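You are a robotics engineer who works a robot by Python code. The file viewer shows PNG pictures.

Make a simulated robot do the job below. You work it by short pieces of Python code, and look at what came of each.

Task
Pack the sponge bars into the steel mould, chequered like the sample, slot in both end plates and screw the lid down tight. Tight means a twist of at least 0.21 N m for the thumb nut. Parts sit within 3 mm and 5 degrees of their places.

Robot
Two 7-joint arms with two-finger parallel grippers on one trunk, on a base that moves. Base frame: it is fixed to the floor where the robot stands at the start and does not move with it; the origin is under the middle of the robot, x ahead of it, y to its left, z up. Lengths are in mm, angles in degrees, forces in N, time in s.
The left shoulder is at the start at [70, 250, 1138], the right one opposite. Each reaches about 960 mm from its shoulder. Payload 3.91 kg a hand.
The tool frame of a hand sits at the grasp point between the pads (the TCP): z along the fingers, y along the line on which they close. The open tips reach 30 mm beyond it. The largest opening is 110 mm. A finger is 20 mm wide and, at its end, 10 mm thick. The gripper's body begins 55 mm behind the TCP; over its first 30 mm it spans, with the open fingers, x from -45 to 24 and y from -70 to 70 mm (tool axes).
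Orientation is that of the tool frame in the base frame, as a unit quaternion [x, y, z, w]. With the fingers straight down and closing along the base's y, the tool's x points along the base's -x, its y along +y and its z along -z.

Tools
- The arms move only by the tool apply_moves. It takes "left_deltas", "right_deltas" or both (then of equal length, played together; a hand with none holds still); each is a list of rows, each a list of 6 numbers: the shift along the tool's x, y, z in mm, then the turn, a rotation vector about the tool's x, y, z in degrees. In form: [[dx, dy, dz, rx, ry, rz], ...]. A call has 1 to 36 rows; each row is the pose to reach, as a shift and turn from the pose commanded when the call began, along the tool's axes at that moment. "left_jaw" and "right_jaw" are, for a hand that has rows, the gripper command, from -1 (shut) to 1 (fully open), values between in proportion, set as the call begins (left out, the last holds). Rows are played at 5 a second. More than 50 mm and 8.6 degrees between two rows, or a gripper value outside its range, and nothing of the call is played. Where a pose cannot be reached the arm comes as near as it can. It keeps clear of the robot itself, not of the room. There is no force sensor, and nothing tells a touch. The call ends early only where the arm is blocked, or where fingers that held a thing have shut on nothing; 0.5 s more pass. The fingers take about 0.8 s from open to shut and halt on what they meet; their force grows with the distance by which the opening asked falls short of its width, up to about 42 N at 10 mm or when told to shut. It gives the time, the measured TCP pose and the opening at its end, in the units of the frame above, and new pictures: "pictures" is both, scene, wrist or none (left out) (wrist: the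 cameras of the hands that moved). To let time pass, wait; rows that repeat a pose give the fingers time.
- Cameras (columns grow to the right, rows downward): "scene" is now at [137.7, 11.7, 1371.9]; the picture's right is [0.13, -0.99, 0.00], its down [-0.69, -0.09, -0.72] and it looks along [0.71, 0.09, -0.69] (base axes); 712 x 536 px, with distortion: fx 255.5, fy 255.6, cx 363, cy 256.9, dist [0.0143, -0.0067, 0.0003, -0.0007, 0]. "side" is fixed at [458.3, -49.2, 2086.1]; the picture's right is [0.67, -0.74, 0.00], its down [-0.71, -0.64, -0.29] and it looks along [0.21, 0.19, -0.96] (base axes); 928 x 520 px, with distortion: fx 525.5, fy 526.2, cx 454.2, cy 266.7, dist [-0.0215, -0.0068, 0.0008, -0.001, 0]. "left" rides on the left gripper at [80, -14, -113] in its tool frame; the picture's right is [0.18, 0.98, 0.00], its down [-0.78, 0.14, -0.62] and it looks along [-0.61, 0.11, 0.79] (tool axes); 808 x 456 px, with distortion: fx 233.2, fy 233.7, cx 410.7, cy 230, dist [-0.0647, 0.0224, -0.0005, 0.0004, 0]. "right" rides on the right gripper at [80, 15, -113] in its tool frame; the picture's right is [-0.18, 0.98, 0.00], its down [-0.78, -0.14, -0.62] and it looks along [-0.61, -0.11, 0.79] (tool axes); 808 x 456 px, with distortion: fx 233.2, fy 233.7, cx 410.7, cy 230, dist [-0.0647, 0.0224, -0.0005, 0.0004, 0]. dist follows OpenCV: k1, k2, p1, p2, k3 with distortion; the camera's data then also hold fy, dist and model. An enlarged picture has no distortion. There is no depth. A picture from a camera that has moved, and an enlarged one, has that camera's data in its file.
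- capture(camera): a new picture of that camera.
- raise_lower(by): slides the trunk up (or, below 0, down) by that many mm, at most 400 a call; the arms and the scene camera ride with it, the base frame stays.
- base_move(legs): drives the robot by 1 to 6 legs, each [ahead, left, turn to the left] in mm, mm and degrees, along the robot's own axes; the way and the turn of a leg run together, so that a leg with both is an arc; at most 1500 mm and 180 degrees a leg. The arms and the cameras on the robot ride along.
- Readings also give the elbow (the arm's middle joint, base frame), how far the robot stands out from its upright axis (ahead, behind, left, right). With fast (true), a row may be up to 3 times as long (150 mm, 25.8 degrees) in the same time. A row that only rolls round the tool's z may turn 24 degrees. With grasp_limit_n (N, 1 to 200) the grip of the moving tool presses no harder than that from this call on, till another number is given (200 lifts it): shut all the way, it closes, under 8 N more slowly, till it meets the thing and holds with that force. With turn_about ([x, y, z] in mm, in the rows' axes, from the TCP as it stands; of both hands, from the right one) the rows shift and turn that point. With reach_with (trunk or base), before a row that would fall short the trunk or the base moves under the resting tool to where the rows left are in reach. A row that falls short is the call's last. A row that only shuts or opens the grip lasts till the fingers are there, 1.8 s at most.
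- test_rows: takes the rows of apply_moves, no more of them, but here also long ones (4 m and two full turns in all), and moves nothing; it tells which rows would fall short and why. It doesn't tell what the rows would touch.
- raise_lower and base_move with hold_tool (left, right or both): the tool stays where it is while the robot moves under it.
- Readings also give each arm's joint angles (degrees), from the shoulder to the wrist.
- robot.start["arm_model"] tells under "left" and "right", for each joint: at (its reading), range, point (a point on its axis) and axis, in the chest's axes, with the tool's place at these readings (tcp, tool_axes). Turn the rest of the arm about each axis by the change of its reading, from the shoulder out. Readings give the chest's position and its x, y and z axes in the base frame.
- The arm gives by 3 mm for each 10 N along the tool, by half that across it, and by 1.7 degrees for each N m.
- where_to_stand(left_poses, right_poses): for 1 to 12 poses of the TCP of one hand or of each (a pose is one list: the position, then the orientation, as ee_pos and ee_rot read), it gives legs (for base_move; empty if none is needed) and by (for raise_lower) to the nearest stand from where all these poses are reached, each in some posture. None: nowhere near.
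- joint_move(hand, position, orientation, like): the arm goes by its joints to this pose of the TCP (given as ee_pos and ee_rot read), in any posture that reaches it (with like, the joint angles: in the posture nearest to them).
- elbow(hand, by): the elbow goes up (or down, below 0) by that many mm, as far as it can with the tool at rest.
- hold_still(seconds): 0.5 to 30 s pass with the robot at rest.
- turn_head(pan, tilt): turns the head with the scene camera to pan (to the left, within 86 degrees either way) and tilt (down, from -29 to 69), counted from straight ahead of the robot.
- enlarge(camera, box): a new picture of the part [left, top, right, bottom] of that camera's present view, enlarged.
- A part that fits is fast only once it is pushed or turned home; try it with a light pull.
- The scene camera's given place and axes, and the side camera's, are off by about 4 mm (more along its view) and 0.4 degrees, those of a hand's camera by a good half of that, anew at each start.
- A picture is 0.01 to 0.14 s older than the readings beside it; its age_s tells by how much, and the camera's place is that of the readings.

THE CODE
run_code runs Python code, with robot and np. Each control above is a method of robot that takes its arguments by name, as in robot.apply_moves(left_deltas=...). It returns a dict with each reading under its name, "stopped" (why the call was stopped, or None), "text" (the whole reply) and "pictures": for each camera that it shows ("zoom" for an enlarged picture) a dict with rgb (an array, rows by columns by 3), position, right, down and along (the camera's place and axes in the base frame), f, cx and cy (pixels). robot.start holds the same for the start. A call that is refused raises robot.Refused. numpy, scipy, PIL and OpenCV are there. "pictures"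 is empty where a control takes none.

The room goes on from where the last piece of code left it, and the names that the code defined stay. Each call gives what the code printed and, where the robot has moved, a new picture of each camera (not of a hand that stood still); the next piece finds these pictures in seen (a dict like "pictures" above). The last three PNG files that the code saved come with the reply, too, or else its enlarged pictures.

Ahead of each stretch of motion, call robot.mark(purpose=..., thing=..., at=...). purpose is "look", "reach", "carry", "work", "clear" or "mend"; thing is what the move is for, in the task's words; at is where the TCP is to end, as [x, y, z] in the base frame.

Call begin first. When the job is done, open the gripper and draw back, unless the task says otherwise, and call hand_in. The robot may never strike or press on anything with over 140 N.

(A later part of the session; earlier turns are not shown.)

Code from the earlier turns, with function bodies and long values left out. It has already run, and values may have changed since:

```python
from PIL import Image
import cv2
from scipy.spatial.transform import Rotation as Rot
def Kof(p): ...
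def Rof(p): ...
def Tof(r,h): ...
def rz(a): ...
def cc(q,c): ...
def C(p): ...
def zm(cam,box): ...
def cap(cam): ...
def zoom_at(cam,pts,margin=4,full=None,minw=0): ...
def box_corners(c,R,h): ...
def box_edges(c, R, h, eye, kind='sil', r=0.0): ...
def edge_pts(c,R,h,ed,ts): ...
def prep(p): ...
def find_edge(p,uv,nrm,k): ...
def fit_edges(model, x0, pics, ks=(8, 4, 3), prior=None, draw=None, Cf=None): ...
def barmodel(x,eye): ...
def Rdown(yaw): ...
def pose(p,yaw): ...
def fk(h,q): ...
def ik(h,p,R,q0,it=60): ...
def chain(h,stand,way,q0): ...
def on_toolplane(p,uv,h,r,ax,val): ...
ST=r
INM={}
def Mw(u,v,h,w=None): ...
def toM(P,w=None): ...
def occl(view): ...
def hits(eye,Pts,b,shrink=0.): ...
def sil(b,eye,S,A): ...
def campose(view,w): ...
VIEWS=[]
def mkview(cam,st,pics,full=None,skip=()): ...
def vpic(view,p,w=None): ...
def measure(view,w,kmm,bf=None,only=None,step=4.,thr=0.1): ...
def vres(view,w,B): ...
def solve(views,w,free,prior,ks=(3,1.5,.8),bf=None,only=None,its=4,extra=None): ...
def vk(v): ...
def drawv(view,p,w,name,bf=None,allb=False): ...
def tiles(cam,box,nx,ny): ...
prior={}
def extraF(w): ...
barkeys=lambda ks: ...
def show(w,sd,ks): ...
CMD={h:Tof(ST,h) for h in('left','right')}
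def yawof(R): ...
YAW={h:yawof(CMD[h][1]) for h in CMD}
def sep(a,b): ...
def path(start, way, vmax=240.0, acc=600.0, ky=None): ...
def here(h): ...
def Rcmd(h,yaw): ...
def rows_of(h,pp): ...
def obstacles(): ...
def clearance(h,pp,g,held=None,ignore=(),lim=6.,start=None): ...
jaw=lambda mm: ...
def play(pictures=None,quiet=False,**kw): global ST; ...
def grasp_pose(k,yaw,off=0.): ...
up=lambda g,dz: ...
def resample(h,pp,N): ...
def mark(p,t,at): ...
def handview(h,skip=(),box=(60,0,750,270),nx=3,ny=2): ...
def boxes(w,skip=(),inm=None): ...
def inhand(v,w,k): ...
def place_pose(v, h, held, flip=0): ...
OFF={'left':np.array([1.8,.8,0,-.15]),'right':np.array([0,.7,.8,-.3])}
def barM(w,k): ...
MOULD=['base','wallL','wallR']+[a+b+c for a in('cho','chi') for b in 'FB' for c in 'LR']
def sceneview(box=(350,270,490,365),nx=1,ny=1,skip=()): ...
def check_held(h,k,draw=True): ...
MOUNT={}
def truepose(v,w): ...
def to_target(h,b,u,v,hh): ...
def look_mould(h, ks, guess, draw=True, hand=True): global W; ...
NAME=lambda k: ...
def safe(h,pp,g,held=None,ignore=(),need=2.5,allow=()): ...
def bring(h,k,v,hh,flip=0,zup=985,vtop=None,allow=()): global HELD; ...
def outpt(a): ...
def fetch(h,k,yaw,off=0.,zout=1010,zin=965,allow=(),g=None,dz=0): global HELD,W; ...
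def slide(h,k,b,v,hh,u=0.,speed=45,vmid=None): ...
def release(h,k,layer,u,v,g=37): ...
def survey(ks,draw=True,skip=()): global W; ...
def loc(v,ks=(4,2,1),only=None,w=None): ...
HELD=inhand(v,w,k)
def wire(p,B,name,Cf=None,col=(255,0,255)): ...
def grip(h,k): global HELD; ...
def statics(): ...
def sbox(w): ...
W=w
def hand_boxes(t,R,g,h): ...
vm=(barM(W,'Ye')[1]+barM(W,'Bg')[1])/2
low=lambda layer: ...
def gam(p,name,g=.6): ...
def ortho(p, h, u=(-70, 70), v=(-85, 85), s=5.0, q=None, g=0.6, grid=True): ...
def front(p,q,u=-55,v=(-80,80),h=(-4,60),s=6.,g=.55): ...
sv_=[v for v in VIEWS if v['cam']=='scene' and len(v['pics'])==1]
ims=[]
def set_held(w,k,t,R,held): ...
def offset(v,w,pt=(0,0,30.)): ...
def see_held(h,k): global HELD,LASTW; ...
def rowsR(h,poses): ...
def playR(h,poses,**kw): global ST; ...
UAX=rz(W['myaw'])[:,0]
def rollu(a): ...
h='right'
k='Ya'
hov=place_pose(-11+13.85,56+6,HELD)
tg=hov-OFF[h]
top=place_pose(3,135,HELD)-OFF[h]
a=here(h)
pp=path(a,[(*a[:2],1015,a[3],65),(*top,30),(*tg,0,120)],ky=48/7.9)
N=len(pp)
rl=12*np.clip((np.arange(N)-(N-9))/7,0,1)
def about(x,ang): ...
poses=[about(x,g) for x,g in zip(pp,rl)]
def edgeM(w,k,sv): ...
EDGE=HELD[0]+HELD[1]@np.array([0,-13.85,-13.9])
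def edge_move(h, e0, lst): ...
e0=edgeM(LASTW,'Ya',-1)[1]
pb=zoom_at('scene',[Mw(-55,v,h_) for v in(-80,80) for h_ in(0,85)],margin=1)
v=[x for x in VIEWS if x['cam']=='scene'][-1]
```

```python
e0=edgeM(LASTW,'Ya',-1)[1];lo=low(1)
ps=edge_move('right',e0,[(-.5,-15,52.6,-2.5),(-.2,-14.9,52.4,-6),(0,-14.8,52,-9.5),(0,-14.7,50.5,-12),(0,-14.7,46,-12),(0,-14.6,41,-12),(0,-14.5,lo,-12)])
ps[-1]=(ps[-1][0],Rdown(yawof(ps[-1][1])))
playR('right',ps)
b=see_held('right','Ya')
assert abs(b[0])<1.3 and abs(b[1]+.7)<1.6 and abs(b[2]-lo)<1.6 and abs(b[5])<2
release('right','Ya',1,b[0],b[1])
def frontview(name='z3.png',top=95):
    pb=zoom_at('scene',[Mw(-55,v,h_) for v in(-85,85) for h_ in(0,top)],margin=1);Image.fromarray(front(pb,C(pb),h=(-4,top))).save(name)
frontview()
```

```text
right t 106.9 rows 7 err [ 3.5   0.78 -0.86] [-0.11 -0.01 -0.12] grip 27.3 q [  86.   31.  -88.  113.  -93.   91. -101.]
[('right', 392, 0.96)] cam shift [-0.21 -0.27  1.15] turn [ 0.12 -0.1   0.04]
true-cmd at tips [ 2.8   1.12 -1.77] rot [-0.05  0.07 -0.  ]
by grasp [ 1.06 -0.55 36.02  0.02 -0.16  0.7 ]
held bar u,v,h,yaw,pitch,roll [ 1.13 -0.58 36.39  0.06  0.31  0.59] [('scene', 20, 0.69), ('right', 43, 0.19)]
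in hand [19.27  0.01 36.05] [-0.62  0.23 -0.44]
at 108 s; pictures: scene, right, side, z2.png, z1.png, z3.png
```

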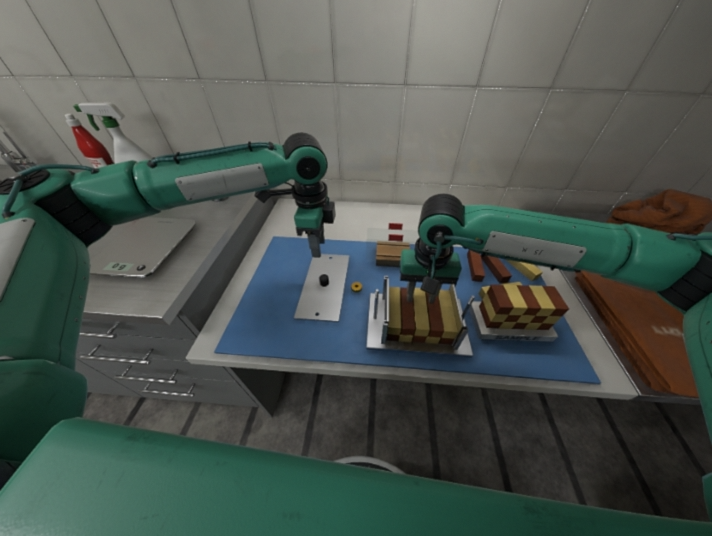

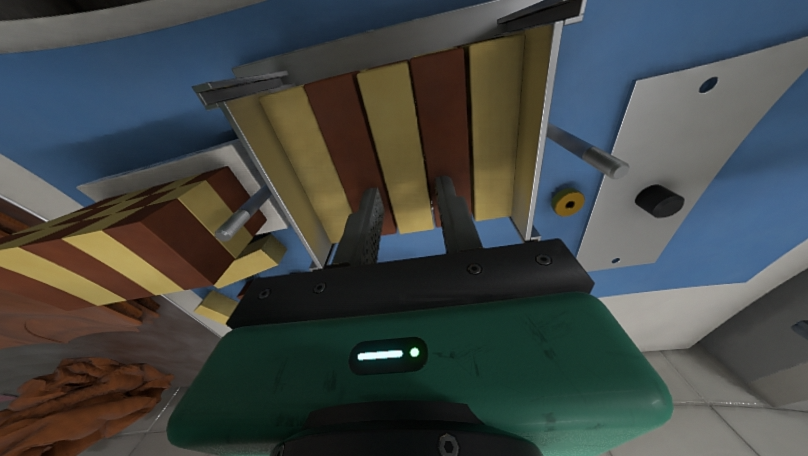

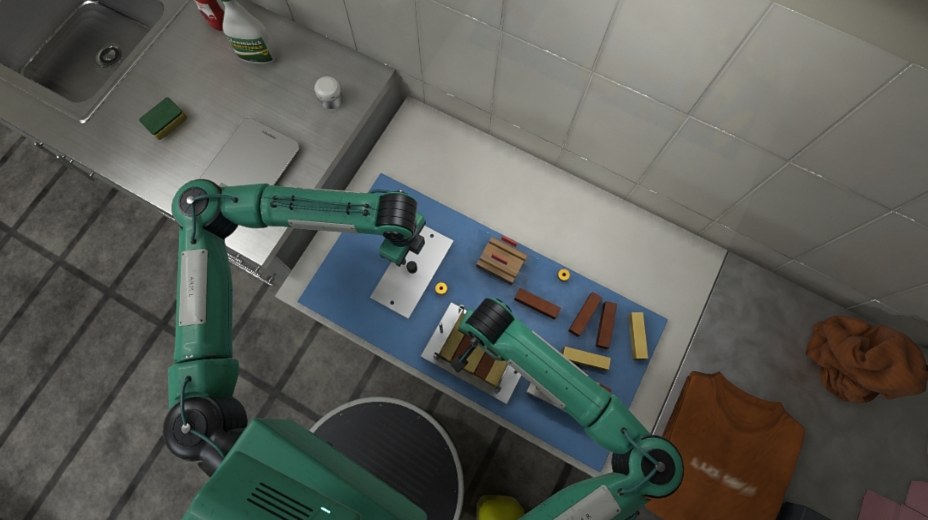

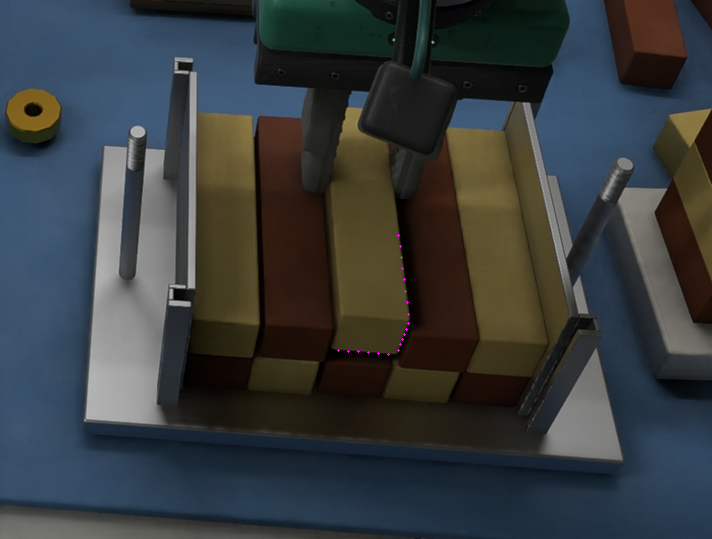

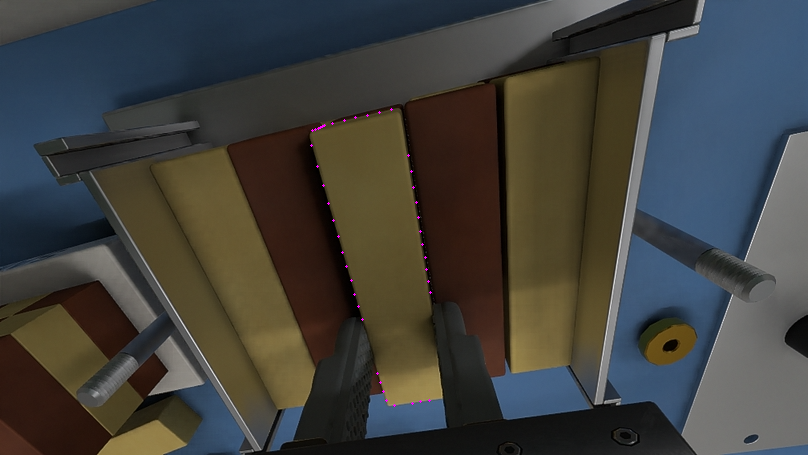

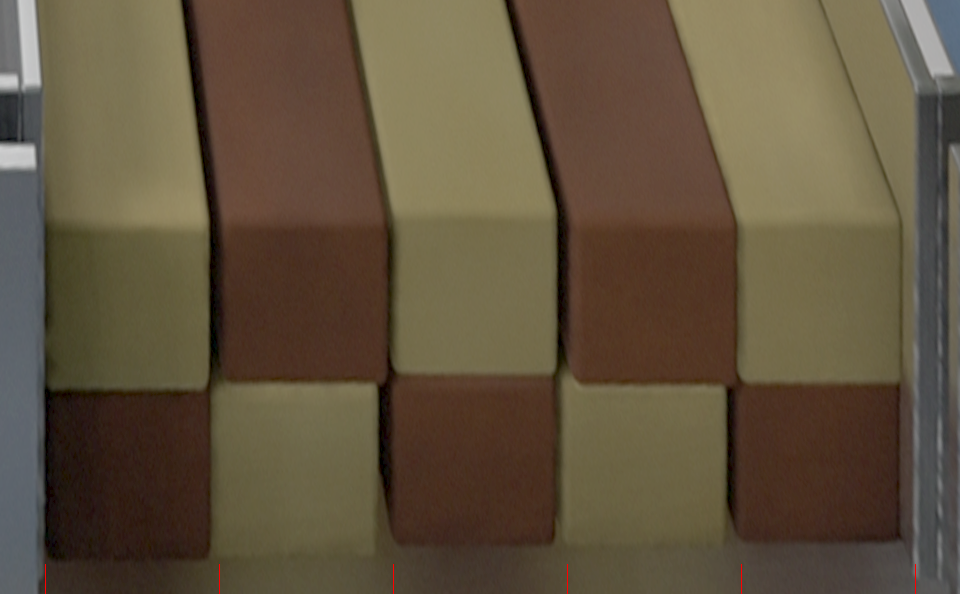

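```python
OFF['right']=np.array([2.3,.8,0,.1])
def testw(h,lst):
    return robot.test_rows(**{h+'_deltas':rows_of(h,np.array(lst))})['text']
def lin(a,b,N): return [np.array(a)+(np.array(b)-np.array(a))*s for s in np.linspace(0,1,N+1)[1:]]
a=up(here('right'),60)
for k,y in (('Yb',42),('Bc',27),('Bb',9),('Yb',-137),('Yc',-242)):
    g=grasp_pose(k,y,0);print(k,y,testw('right',[a]+lin(a,up(g,80),8)+[g]))
```

```text
Yb 42 right hand would fall short: row 8, 9, 10 (row 8: joint 7 at its end (1 is at the shoulder); short by 14.0 mm and 1.0 degrees; another posture of the arm reaches the last pose; with reach_with the robot looks for a place from which the rows are in reach)
Bc 27 every row is in reach
Bb 9 every row is in reach
Yb -137 every row is in reach
Yc -242 right hand would fall short: row 7, 8, 9, 10 (row 7: joint 7 at its end (1 is at the shoulder); short by 12.0 mm and 122.0 degrees; another posture of the arm reaches the last pose; with reach_with the robot looks for a place from which the rows are in reach)
at 108 s; pictures: scene, side
```

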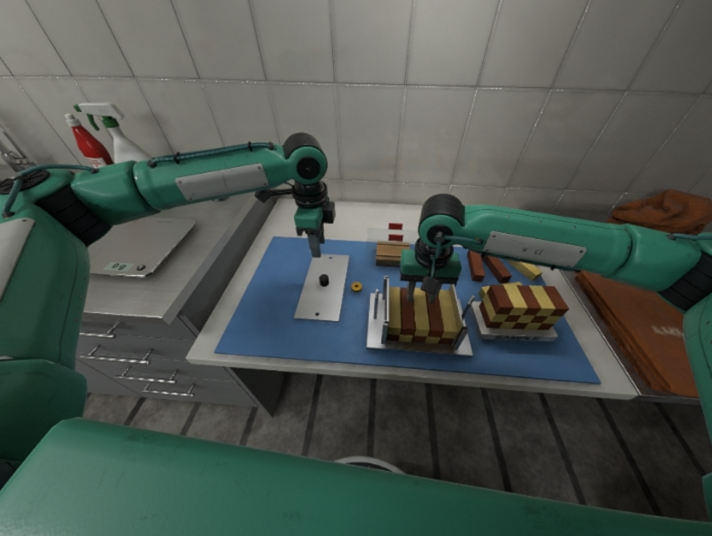

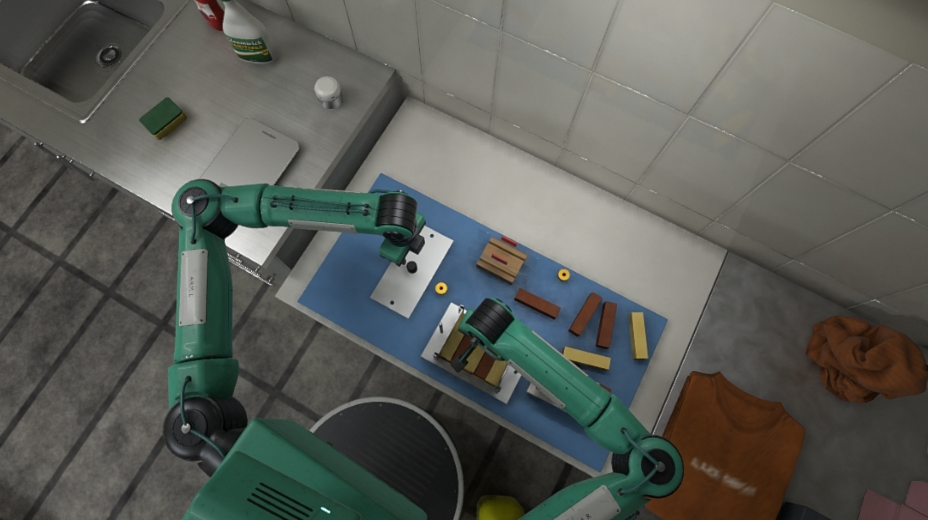

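```python
fetch('right','Bb',9,-10,zout=1010,zin=985)
survey(['Yd','Bg','Ya','Bh','Ye'])
b=bring('right','Bb',38,56+12,vtop=34,zup=1010)
assert abs(b[0])<4 and abs(b[1]-38)<3.5 and abs(b[2]-68)<3
slide('right','Bb',b,40,55.9)
release('right','Bb',2,0,40)
fetch('right','Yc',-62,38,zout=1020,zin=1005,dz=.7)
survey(['Bb'])
```

```text
rows 12 near {('fp', 'Ya'): (6.1, 0), ('fp', 'Bg'): (6.1, 0), ('fm', 'Ya'): (6.1, 0), ('fm', 'Bh'): (6.1, 0), ('fp', 'Bb'): (4.7, 11), ('fm', 'Bb'): (4.7, 11)}
right t 110.4 rows 12 at [ 842.6 -115.6  876.7] err [ 3.05 -2.13 -0.16] rot [-0.13  0.22 -0.02] grip 37.2 q [  83.   38.  -88.   81.  -96.   86. -136.] elb [601.0, -397.1, 1096.8] chest [134.5, 11.7, 1136.8]
grip 27.4
[('right', 187, 0.16)] cam shift [-0.8  -0.32  0.54] turn [ 0.02 -0.03  0.09]
true-cmd at tips [ 2.01 -0.57 -0.27] rot [-0.21  0.43 -0.06]
moved by grip [('right', 34, 0.15)] [ 0.3  -1.27 -0.13]
in hand [-10.64   0.05  35.23] [-0.14 -0.45 -0.03]
Yd layer 1 [-0.32 58.26 27.75 -0.01] sd 0.12 0.08
Bg layer 1 [ 0.23 28.27 27.75  0.06] sd 0.12 0.09
Ya layer 1 [ 1.12 -0.69 27.75 -0.19] sd 0.13 0.08
Bh layer 1 [  0.04 -30.55  27.75   0.06] sd 0.12 0.11
Ye layer 1 [  0.34 -57.76  27.75  -0.05] sd 0.13 0.12
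[('scene', 153, 0.46), ('side', 234, 0.48)]
rows 13 near {('held', 'table'): (3.6, 0)}
right t 114.9 rows 13 at [594.3  55.9 956.9] err [ 3.48  0.94 -1.61] rot [-0.28  0.43 -0.26] grip 27.3 q [ 89.  26. -87. 115. -90.  93. -93.] elb [629.4, -309.9, 1132.3] chest [134.2, 12.4, 1136.8]
[('right', 430, 0.45)] cam shift [ 1.2   0.56 -0.33] turn [ 0.04 -0.09  0.01]
true-cmd at tips [ 2.87  1.02 -1.49] rot [-0.22  0.48 -0.3 ]
by grasp [ 0.56 38.01 66.42 -0.4   0.06  0.03]
held bar u,v,h,yaw,pitch,roll [ 0.58 37.96 66.44 -0.69  0.15 -0.24] [('scene', 19, 0.23), ('right', 29, 0.51)]
in hand [-10.67   0.01  35.2 ] [ 0.13 -0.37  0.26]
rows 16 near {('fp', 'wallL'): (4.2, 0), ('fp', 'Bb'): (3.7, 0), ('fm', 'Bb'): (5.1, 0), ('fp', 'Bc'): (7.3, 15), ('fp', 'Yc'): (4.7, 14), ('fm', 'Yc'): (4.7, 14), ('body', 'sample'): (4.2, 15)}
right t 120.0 rows 16 at [ 785.1 -209.1  876.5] err [ 0.62  2.5  -1.06] rot [-0.26  0.02  0.3 ] grip 37.3 q [ 83.  54. -90.  96. -95.  85. -66.] elb [541.2, -488.5, 1109.3] chest [133.4, 11.6, 1138.4]
grip 27.6
[('right', 92, 0.15)] cam shift [-0.24  3.87  0.28] turn [ 0.03 -0.03  0.05]
true-cmd at tips [ 1.89  3.41 -0.61] rot [0.02 0.15 0.17]
moved by grip [('right', 47, 0.66)] [ 0.22  1.4  -0.02]
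in hand [36.63  0.05 35.73] [-0.12 -0.08  0.08]
Bb layer 2 [-0.92 39.6  55.59  0.48] sd 0.13 0.08
[('scene', 64, 0.41), ('side', 42, 0.53)]
at 122 s; pictures: scene, right, side, z2.png, z1.png, z3.png
```

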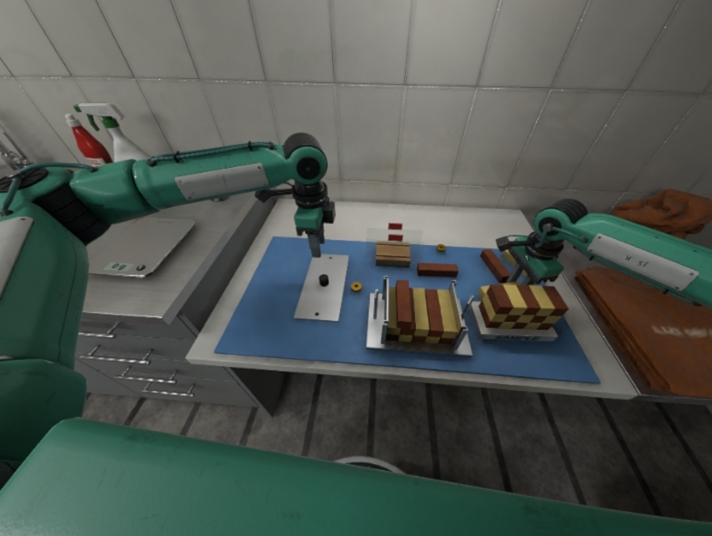

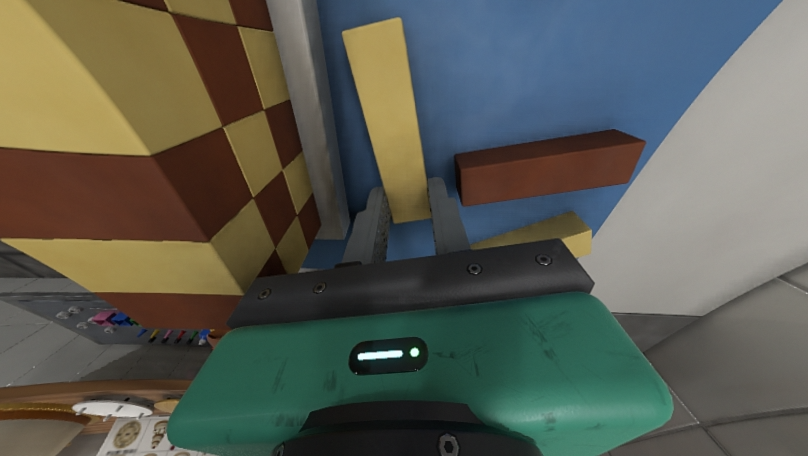

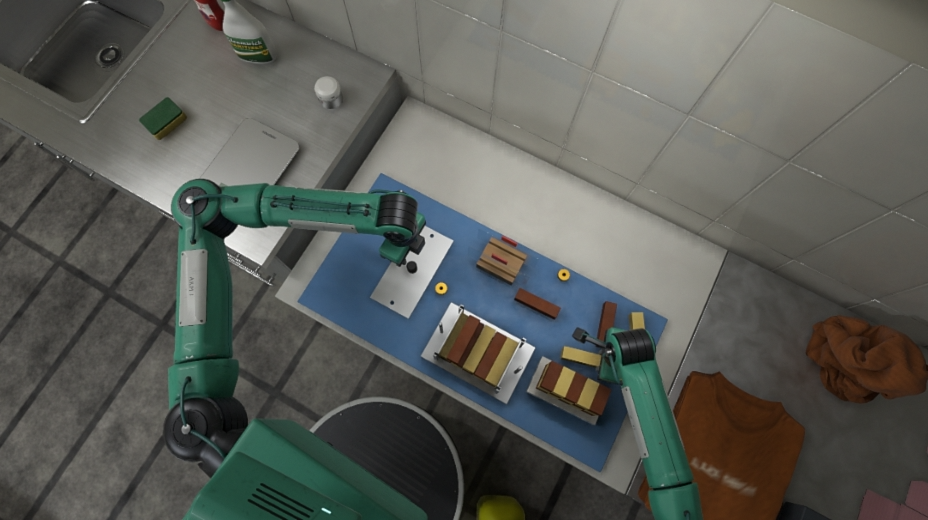

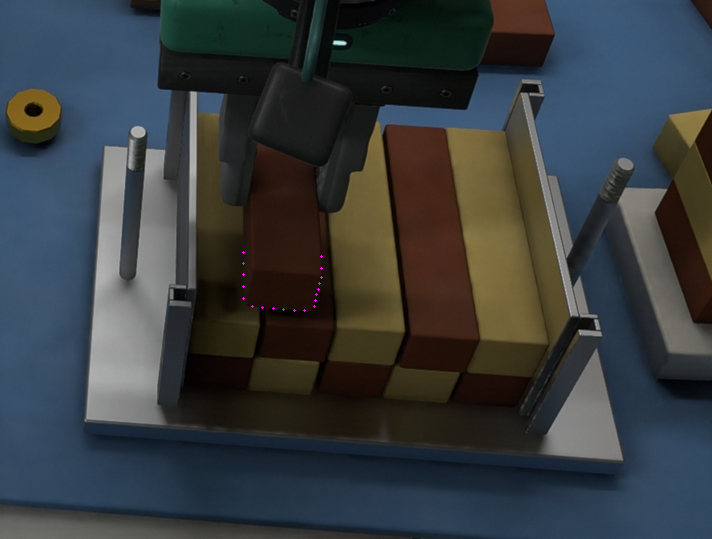

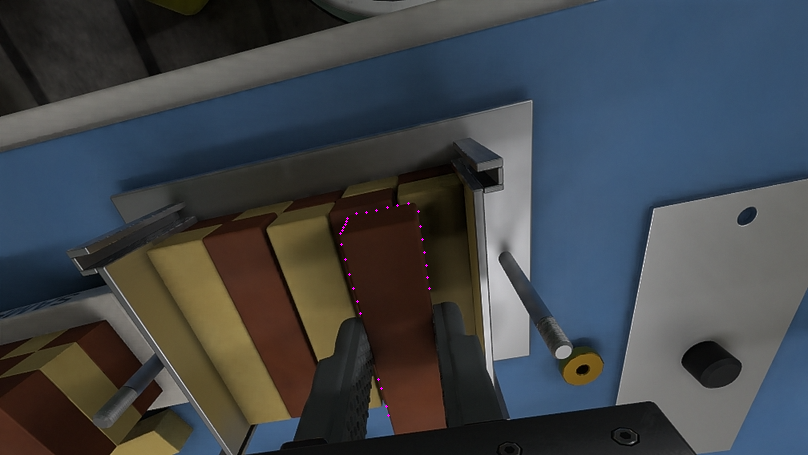

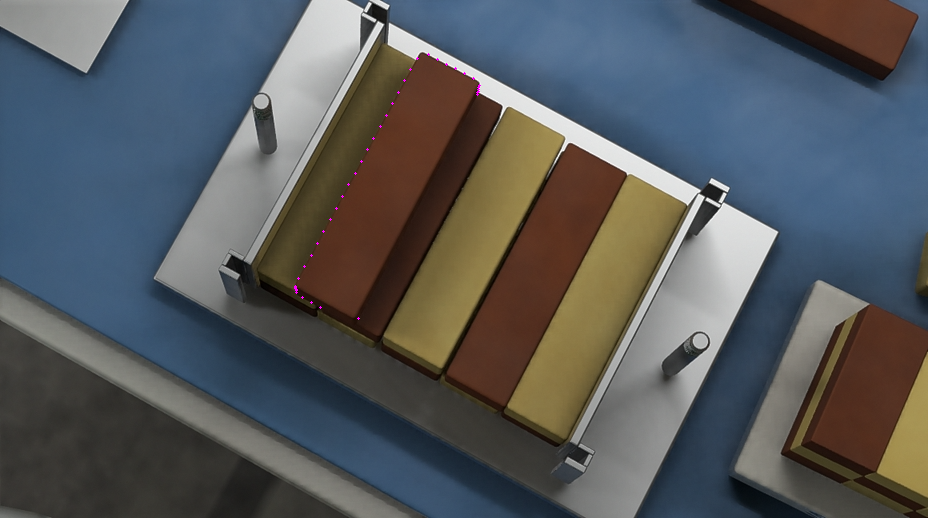

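```python
OFF['right']=np.array([2.3,.9,-.3,0])
b=bring('right','Yc',6,56+13,zup=1030)
assert abs(b[0])<3 and abs(b[1]-6)<3 and abs(b[2]-69)<3
way=[(*to_target('right',b,-.5,10,low(2)),2,45),(*to_target('right',b,.2,30.3,low(2)),0,45)]
play(right=path(here('right'),way),quiet=True)
W['Bbx'],W['Bby']=Mw(-.4,58,0)[:2];W['Bba']=W['myaw']
b=see_held('right','Yc')
```

```text
rows 16 near {('body', 'sample'): (4.3, 0), ('held', 'table'): (4.0, 0), ('held', 'Bb'): (5.2, 15), ('fp', 'Bb'): (5.2, 15)}
right t 125.4 rows 16 at [646.2  34.8 960.1] err [ 2.05  0.21 -0.21] rot [-0.01  0.11 -0.11] grip 27.6 q [  88.   29.  -86.  110.  -90.   93. -103.] elb [625.8, -335.7, 1129.2] chest [135.5, 12.4, 1137.8]
[('right', 394, 0.8)] cam shift [ 0.57  0.07 -0.15] turn [ 0.03 -0.07  0.01]
true-cmd at tips [ 1.95  1.05 -0.95] rot [-0.01  0.25 -0.08]
by grasp [-0.33  6.28 68.5  -0.08  0.16  0.17]
held bar u,v,h,yaw,pitch,roll [-0.3   6.35 68.27 -0.06  0.09  0.22] [('scene', 40, 0.18), ('right', 46, 0.2)]
in hand [36.6   0.13 35.96] [-0.17 -0.16  0.07]
[('right', 376, 0.8)] cam shift [-1.01 -1.3   1.5 ] turn [ 0.   -0.07  0.05]
true-cmd at tips [ 1.27  0.66 -0.78] rot [-0.05  0.25 -0.19]
by grasp [-0.56 30.11 66.23 -0.11  0.1   0.17]
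held bar u,v,h,yaw,pitch,roll [-0.55 30.44 66.17  0.15  0.09  0.15] [('scene', 25, 0.19), ('right', 29, 0.4)]
in hand [36.6   0.45 36.02] [-0.15 -0.17 -0.19]
at 127 s; pictures: scene, right, side, z2.png, z1.png
```

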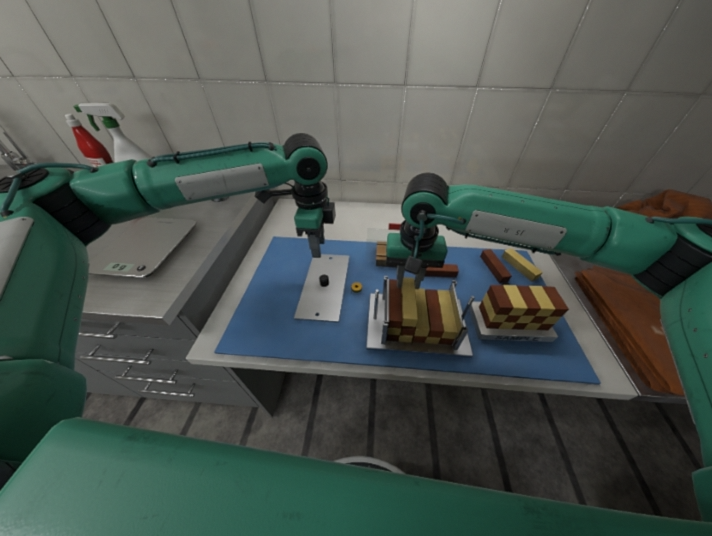

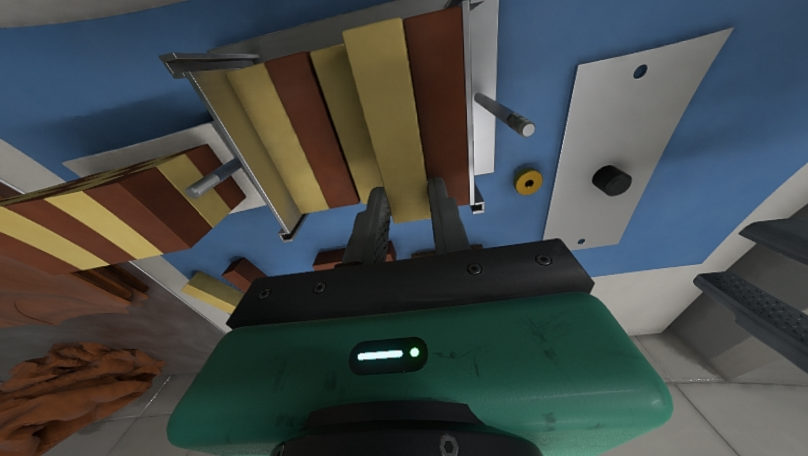

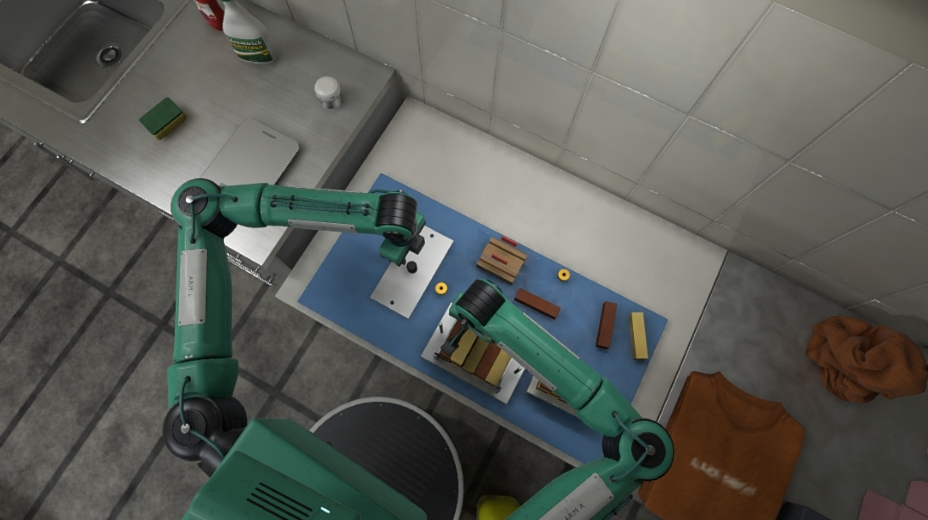

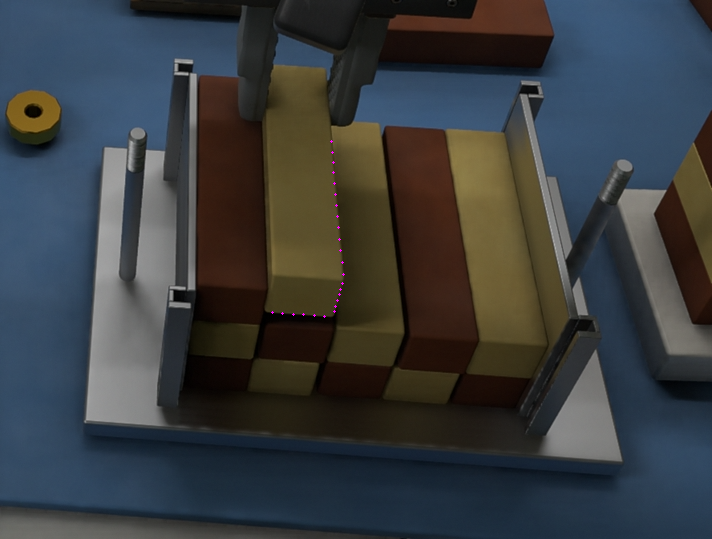

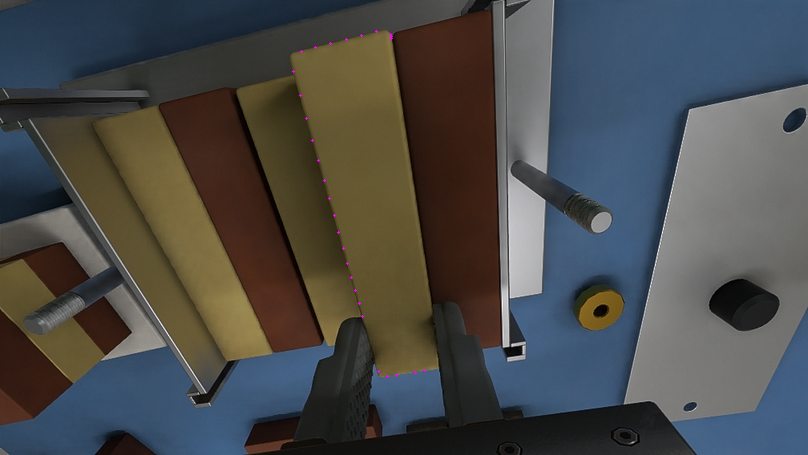

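```python
release('right','Yc',2,-.5,30.3)
fetch('right','Ba',-75,5,zout=1020,zin=990)
survey(['Bb','Yc'])
b=bring('right','Ba',-38,56+12,flip=-180,vtop=-36,zup=1015)
```

```text
rows 17 near {('fp', 'Bb'): (6.6, 0), ('fp', 'Yc'): (6.6, 0), ('fm', 'Yc'): (6.6, 0), ('fp', 'Ba'): (4.7, 15), ('fm', 'Ba'): (4.7, 15)}
right t 131.7 rows 17 at [796.5 -15.8 875.2] err [ 3.17 -1.71 -1.96] rot [0.07 0.09 0.02] grip 37.3 q [ 84.  30. -90.  86. -95.  86. -40.] elb [622.4, -342.6, 1096.4] chest [135.2, 12.5, 1136.6]
grip 27.4
[('right', 144, 0.54)] cam shift [-0.83  1.81  0.76] turn [ 0.02  0.05 -0.05]
true-cmd at tips [ 3.01 -0.1  -2.23] rot [ 0.26  0.21 -0.02]
moved by grip [('right', 37, 0.16)] [0.41 0.45 0.02]
in hand [ 6.45  0.09 33.69] [-0.13 -0.31 -0.04]
Bb layer 2 [-0.37 58.25 55.59  0.55] sd 0.12 0.12
Yc layer 2 [-0.3  29.97 55.59 -0.07] sd 0.12 0.08
[('scene', 68, 0.68), ('side', 83, 0.41)]
rows 18 near {('held', 'table'): (5.3, 0)}
right t 136.9 rows 18 at [613.9 -20.  956.1] err [ 1.63 -1.99 -1.17] rot [-0.39  0.42  0.01] grip 27.4 q [ 92.  37. -90. 120. -88.  90.  79.] elb [605.1, -389.8, 1149.4] chest [134.8, 12.4, 1136.1]
[('right', 232, 1.04)] cam shift [0.42 3.06 0.37] turn [-0.02 -0.04 -0.08]
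true-cmd at tips [ 0.4  -0.56 -2.14] rot [-0.52  0.23 -0.07]
by grasp [ -2.2  -39.02  66.12  -0.07  -0.66   0.59]
held bar u,v,h,yaw,pitch,roll [ -2.2  -39.02  66.5    0.02  -0.36   0.89] [('scene', 25, 0.53), ('right', 31, 0.24)]
in hand [ 6.45  0.09 33.3 ] [-0.43 -0.01 -0.13]
at 137 s; pictures: scene, right, side, z3.png, z2.png, z1.png
```

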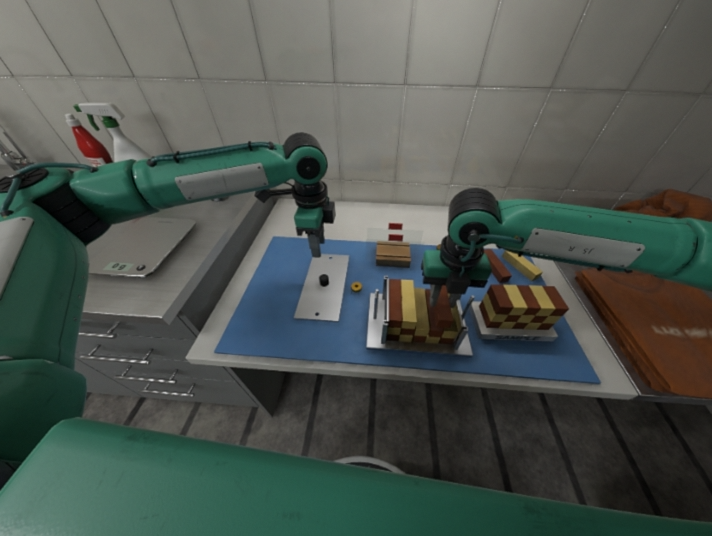

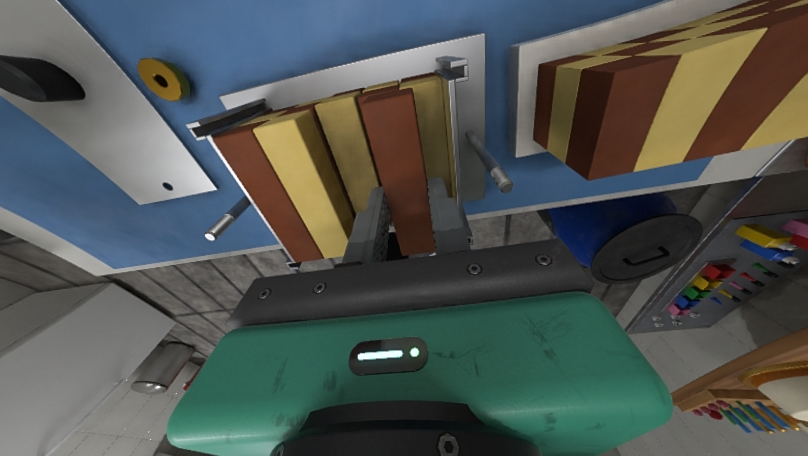

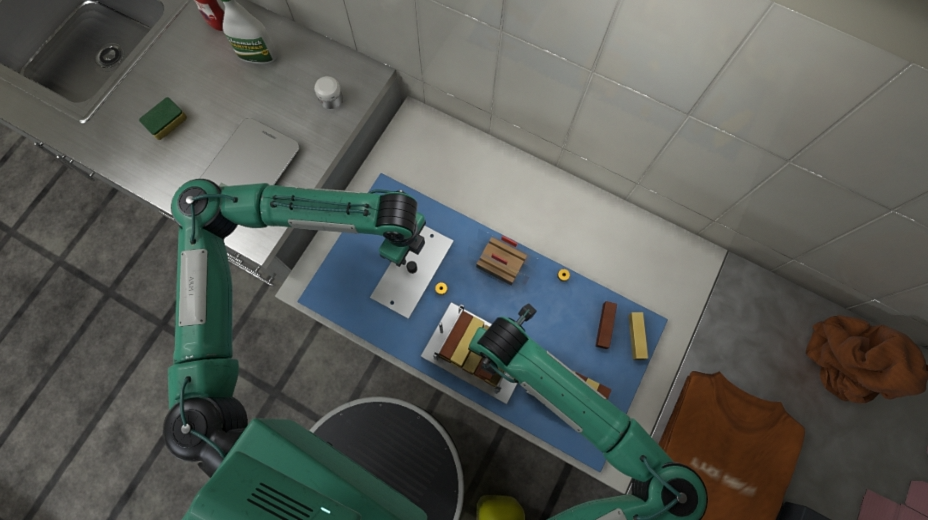

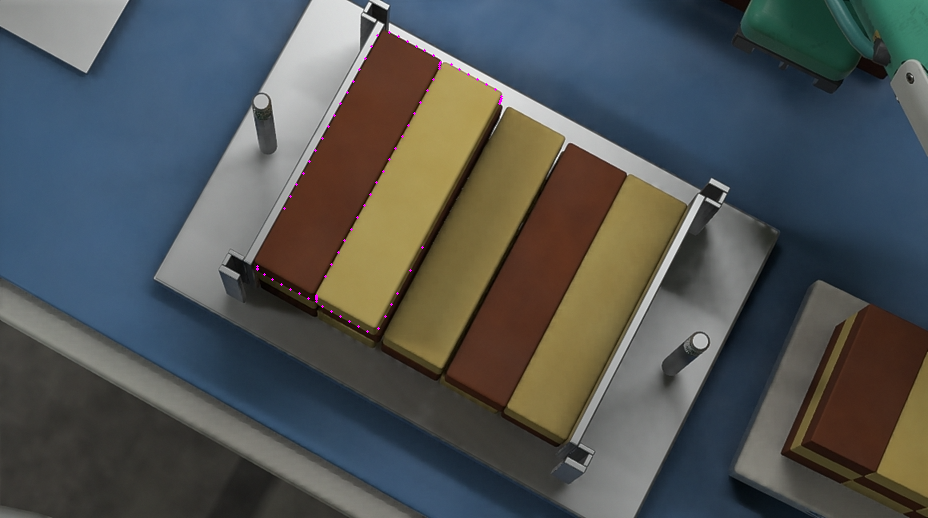

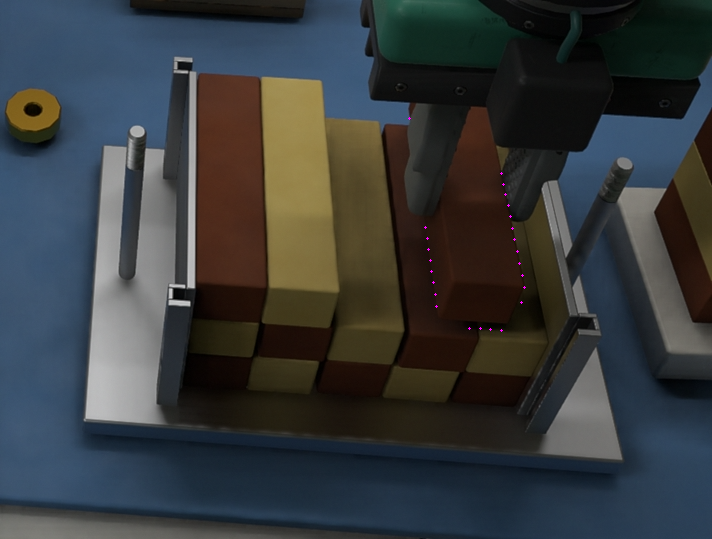

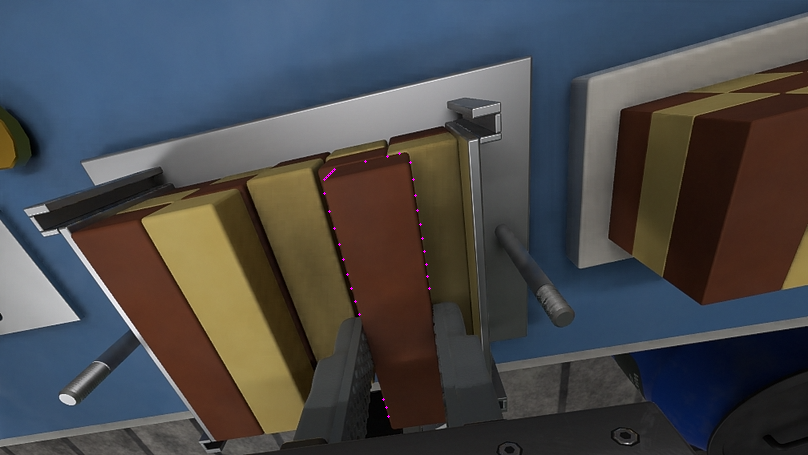

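```python
def seed(v,w,t,R):
    # set the view's own correction so that the tool stands at t,R
    m,Rm=MOUNT[v['cam']];e=t+R@m;Rc=Rm@R.T;w=dict(w)
    c=np.r_[v['R']@(e-v['full']['position']),np.degrees(Rot.from_matrix(Rc@v['R'].T).as_rotvec())]-cc(w,v['cam'])
    for k,x in zip(vk(v),c): w[k]=float(x)
    return w
def score(v,w,only=None,bf=None):
    measure(v,w,.8,bf=bf,only=only);r=vres(v,w,(bf or boxes)(w));return float((1/(1+r**2)).sum())
def loc2(v,w,only=None,bf=None):
    h=v['cam'];best=None;t0,R0=CMD[h][0]+OFF[h][:3],Tof(v['st'],h)[1]
    for d in ([0,0,0],[1.5,0,0],[-1.5,0,0],[0,1.5,0],[0,-1.5,0],[0,0,-1.5]):
        w0=seed(v,w,t0+d,Rot.from_matrix(np.array([R0,truepose(v,{k:x for k,x in w.items() if k not in vk(v)})[1]])).mean().as_matrix())
        pr={k:(w0[k],1.5 if i<3 else .15) for i,k in enumerate(vk(v))}
        w1,sd,info=solve([v],w0,vk(v),pr,ks=(1.5,.8),only=only,bf=bf,its=3);s=score(v,w1,only,bf)
        if best is None or s>best[0]: best=(s,w1,info)
    print('loc',round(best[0]),best[2]);return best[1]
vh=[x for x in VIEWS if x['cam']=='right'][-1];vs=[x for x in VIEWS if x['cam']=='scene'][-1]
ref=[x for x in boxes(W) if x!='Ba']
print(score(vh,LASTW,ref))
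w=loc2(vh,LASTW,ref);offset(vh,w)
w=set_held(w,'Ba',*truepose(vh,w),HELD);print(barM(w,'Ba'))
B=boxes(w);pz=zoom_at('scene',box_corners(*B['Ba'][:3]),margin=4);wire(pz,[B['Ba'],B['choFR']],'z2.png',lambda p:vpic(vs,p,w))
pz=zm('right',[200,0,620,270]);wire(pz,[B[k] for k in ('Ba','base','choBR','choBL')],'z1.png',lambda p:vpic(vh,p,w))
```

```text
134.04510654244746
loc 268 [('right', 408, 0.7)]
true-cmd at tips [ 3.46 -0.44 -1.18] rot [-0.18  0.21 -0.06]
[  0.81 -39.58  67.48   0.03  -0.26   0.56]
at 137 s; pictures: z2.png, z1.png
```

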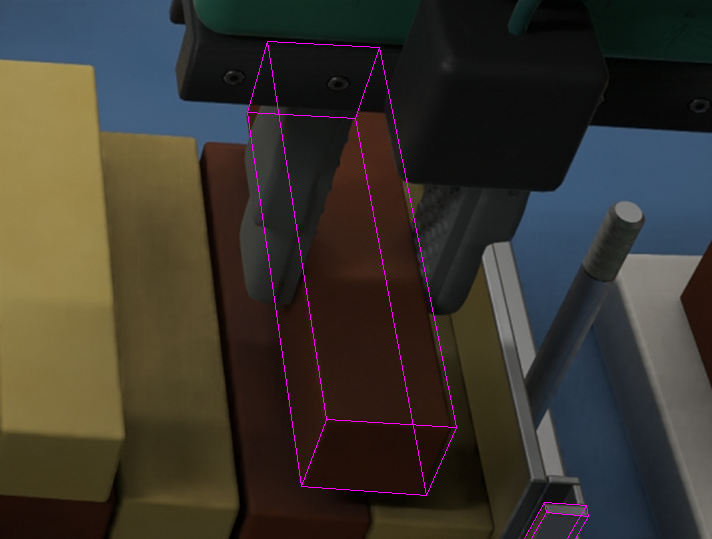

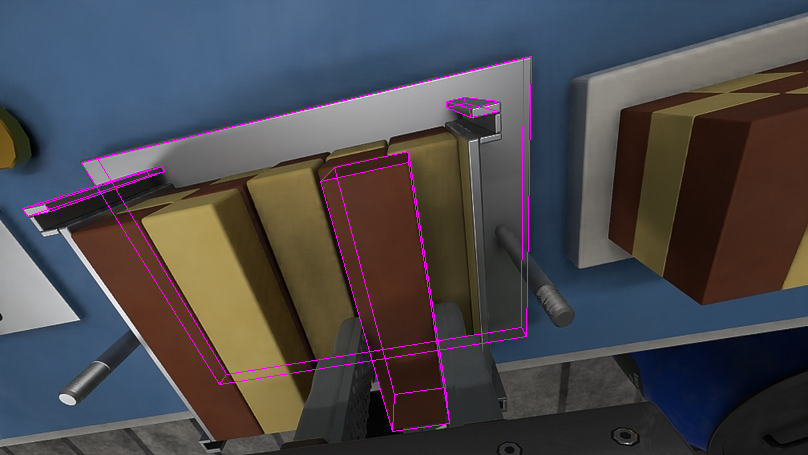

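```python
def loc(v,ks=None,only=None,w=None): return loc2(v,w or W,only)
b=barM(w,'Ba')
slide('right','Ba',b,-40,55.9)
release('right','Ba',2,0,-40)
OFF['right']=np.array([2.8,.2,-.7,0])
fetch('right','Yb',-137,0,zout=1020,zin=995)
survey(['Yc','Ba'])
vm=(barM(W,'Yc')[1]+barM(W,'Ba')[1])/2
b=bring('right','Yb',vm-1,56+14,flip=-180,zup=1020)
```

```text
rows 14 near {('fp', 'wallR'): (5.2, 0), ('fp', 'Ba'): (2.4, 0), ('fm', 'Ba'): (6.0, 0), ('fp', 'Yb'): (4.7, 13), ('fm', 'Yb'): (4.7, 13)}
Traceback (most recent call last):
  File "code53", line 6, in <module>
    fetch('right','Yb',-137,0,zout=1020,zin=995)
    ~~~~~^^^^^^^^^^^^^^^^^^^^^^^^^^^^^^^^^^^^^^^
  File "code28", line 9, in fetch
    pp=path(a,way);safe(h,pp,g or ST[h+'_grip_width'],allow=allow)
                   ~~~~^^^^^^^^^^^^^^^^^^^^^^^^^^^^^^^^^^^^^^^^^^^
  File "code27", line 6, in safe
    if bad: raise RuntimeError('too near '+str(bad))
            ^^^^^^^^^^^^^^^^^^^^^^^^^^^^^^^^^^^^^^^^
RuntimeError: too near {('fp', 'Ba'): (2.4, 0)}
at 138 s; pictures: scene, right, side
```

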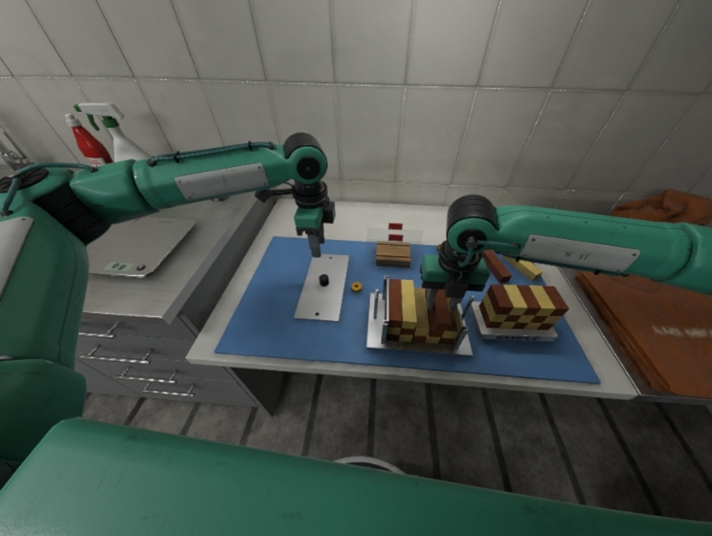

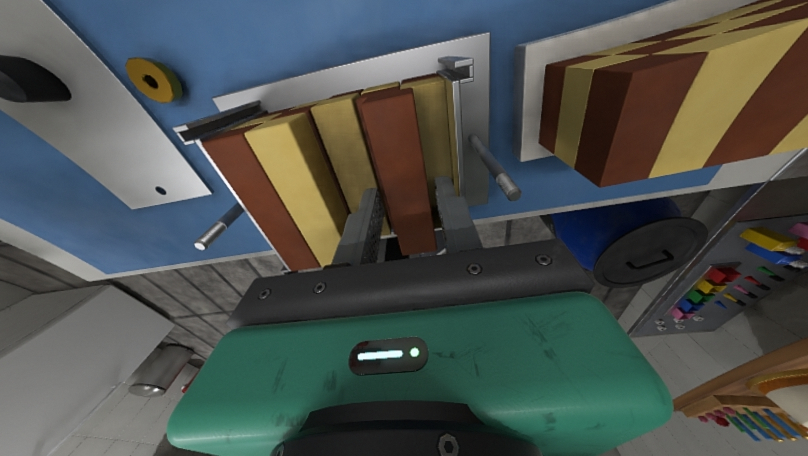

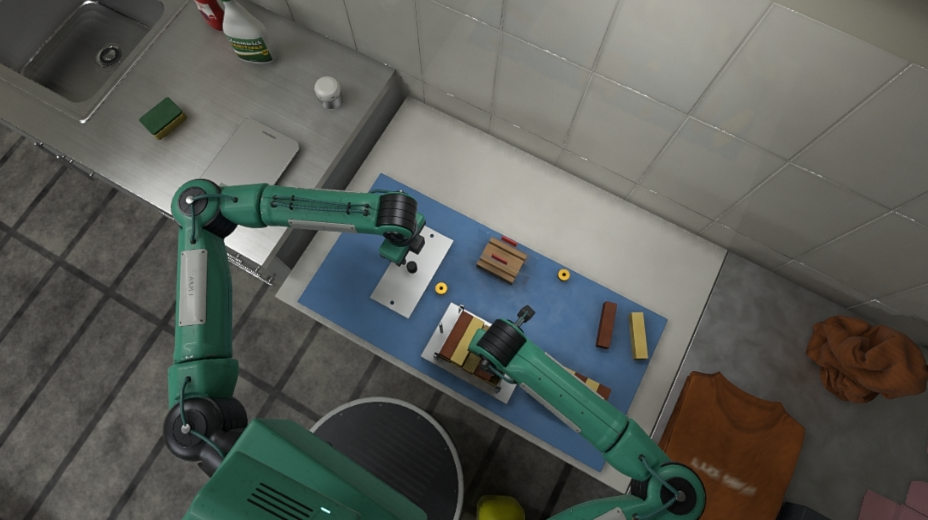

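```python
outpt=lambda a:a[:2]
fetch('right','Yb',-137,0,zout=1020,zin=995)
survey(['Yc','Ba'])
vm=(barM(W,'Yc')[1]+barM(W,'Ba')[1])/2
b=bring('right','Yb',vm-1,56+14,flip=-180,zup=1020)
```

```text
rows 14 near {('fp', 'wallR'): (4.7, 0), ('fp', 'Ba'): (3.8, 0), ('fm', 'Ba'): (5.6, 0), ('fp', 'Yb'): (4.7, 13), ('fm', 'Yb'): (4.7, 13)}
right t 142.0 rows 14 at [ 893.6 -239.   875.8] err [ 1.3  -1.01 -1.76] rot [-0.26  0.02 -0.19] grip 37.2 q [ 84.  45. -91.  70. -92.  84.  -7.] elb [576.3, -438.5, 1105.1] chest [133.4, 10.8, 1137.4]
grip 27.6
loc 72 [('right', 75, 0.14)]
true-cmd at tips [ 2.4   0.78 -1.19] rot [-0.16  0.04 -0.23]
moved by grip [('right', 33, 0.18)] [-0.66  0.4  -0.37]
in hand [-0.29 -0.04 35.09] [0.09 0.14 0.14]
Yc layer 2 [-0.29 29.98 55.59 -0.06] sd 0.12 0.08
Ba layer 2 [  0.74 -38.77  55.59  -0.01] sd 0.15 0.06
[('scene', 102, 0.5), ('side', 85, 0.23)]
rows 15 near {('held', 'table'): (4.0, 0), ('held', 'Ba'): (5.5, 14), ('held', 'Yc'): (7.4, 14), ('fp', 'Ba'): (5.6, 14), ('fm', 'Yc'): (5.6, 14)}
right t 147.4 rows 15 at [611.7  16.5 960.4] err [ 0.8   0.67 -0.67] rot [-0.35  0.07 -0.06] grip 27.6 q [ 93.  32. -91. 117. -88.  90.  82.] elb [619.7, -354.1, 1159.0] chest [133.5, 12.2, 1137.4]
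loc 295 [('right', 461, 0.63)]
true-cmd at tips [ 3.15  1.79 -1.39] rot [-0.42 -0.05 -0.12]
by grasp [ 0.7  -3.97 69.31 -0.12  0.09  0.33]
held bar u,v,h,yaw,pitch,roll [ 0.74 -3.98 69.11 -0.03  0.26  0.44] [('scene', 27, 0.49), ('right', 34, 0.21)]
in hand [-0.25 -0.03 35.3 ] [-0.02  0.31  0.05]
at 147 s; pictures: scene, right, side, z3.png, z2.png, z1.png
```

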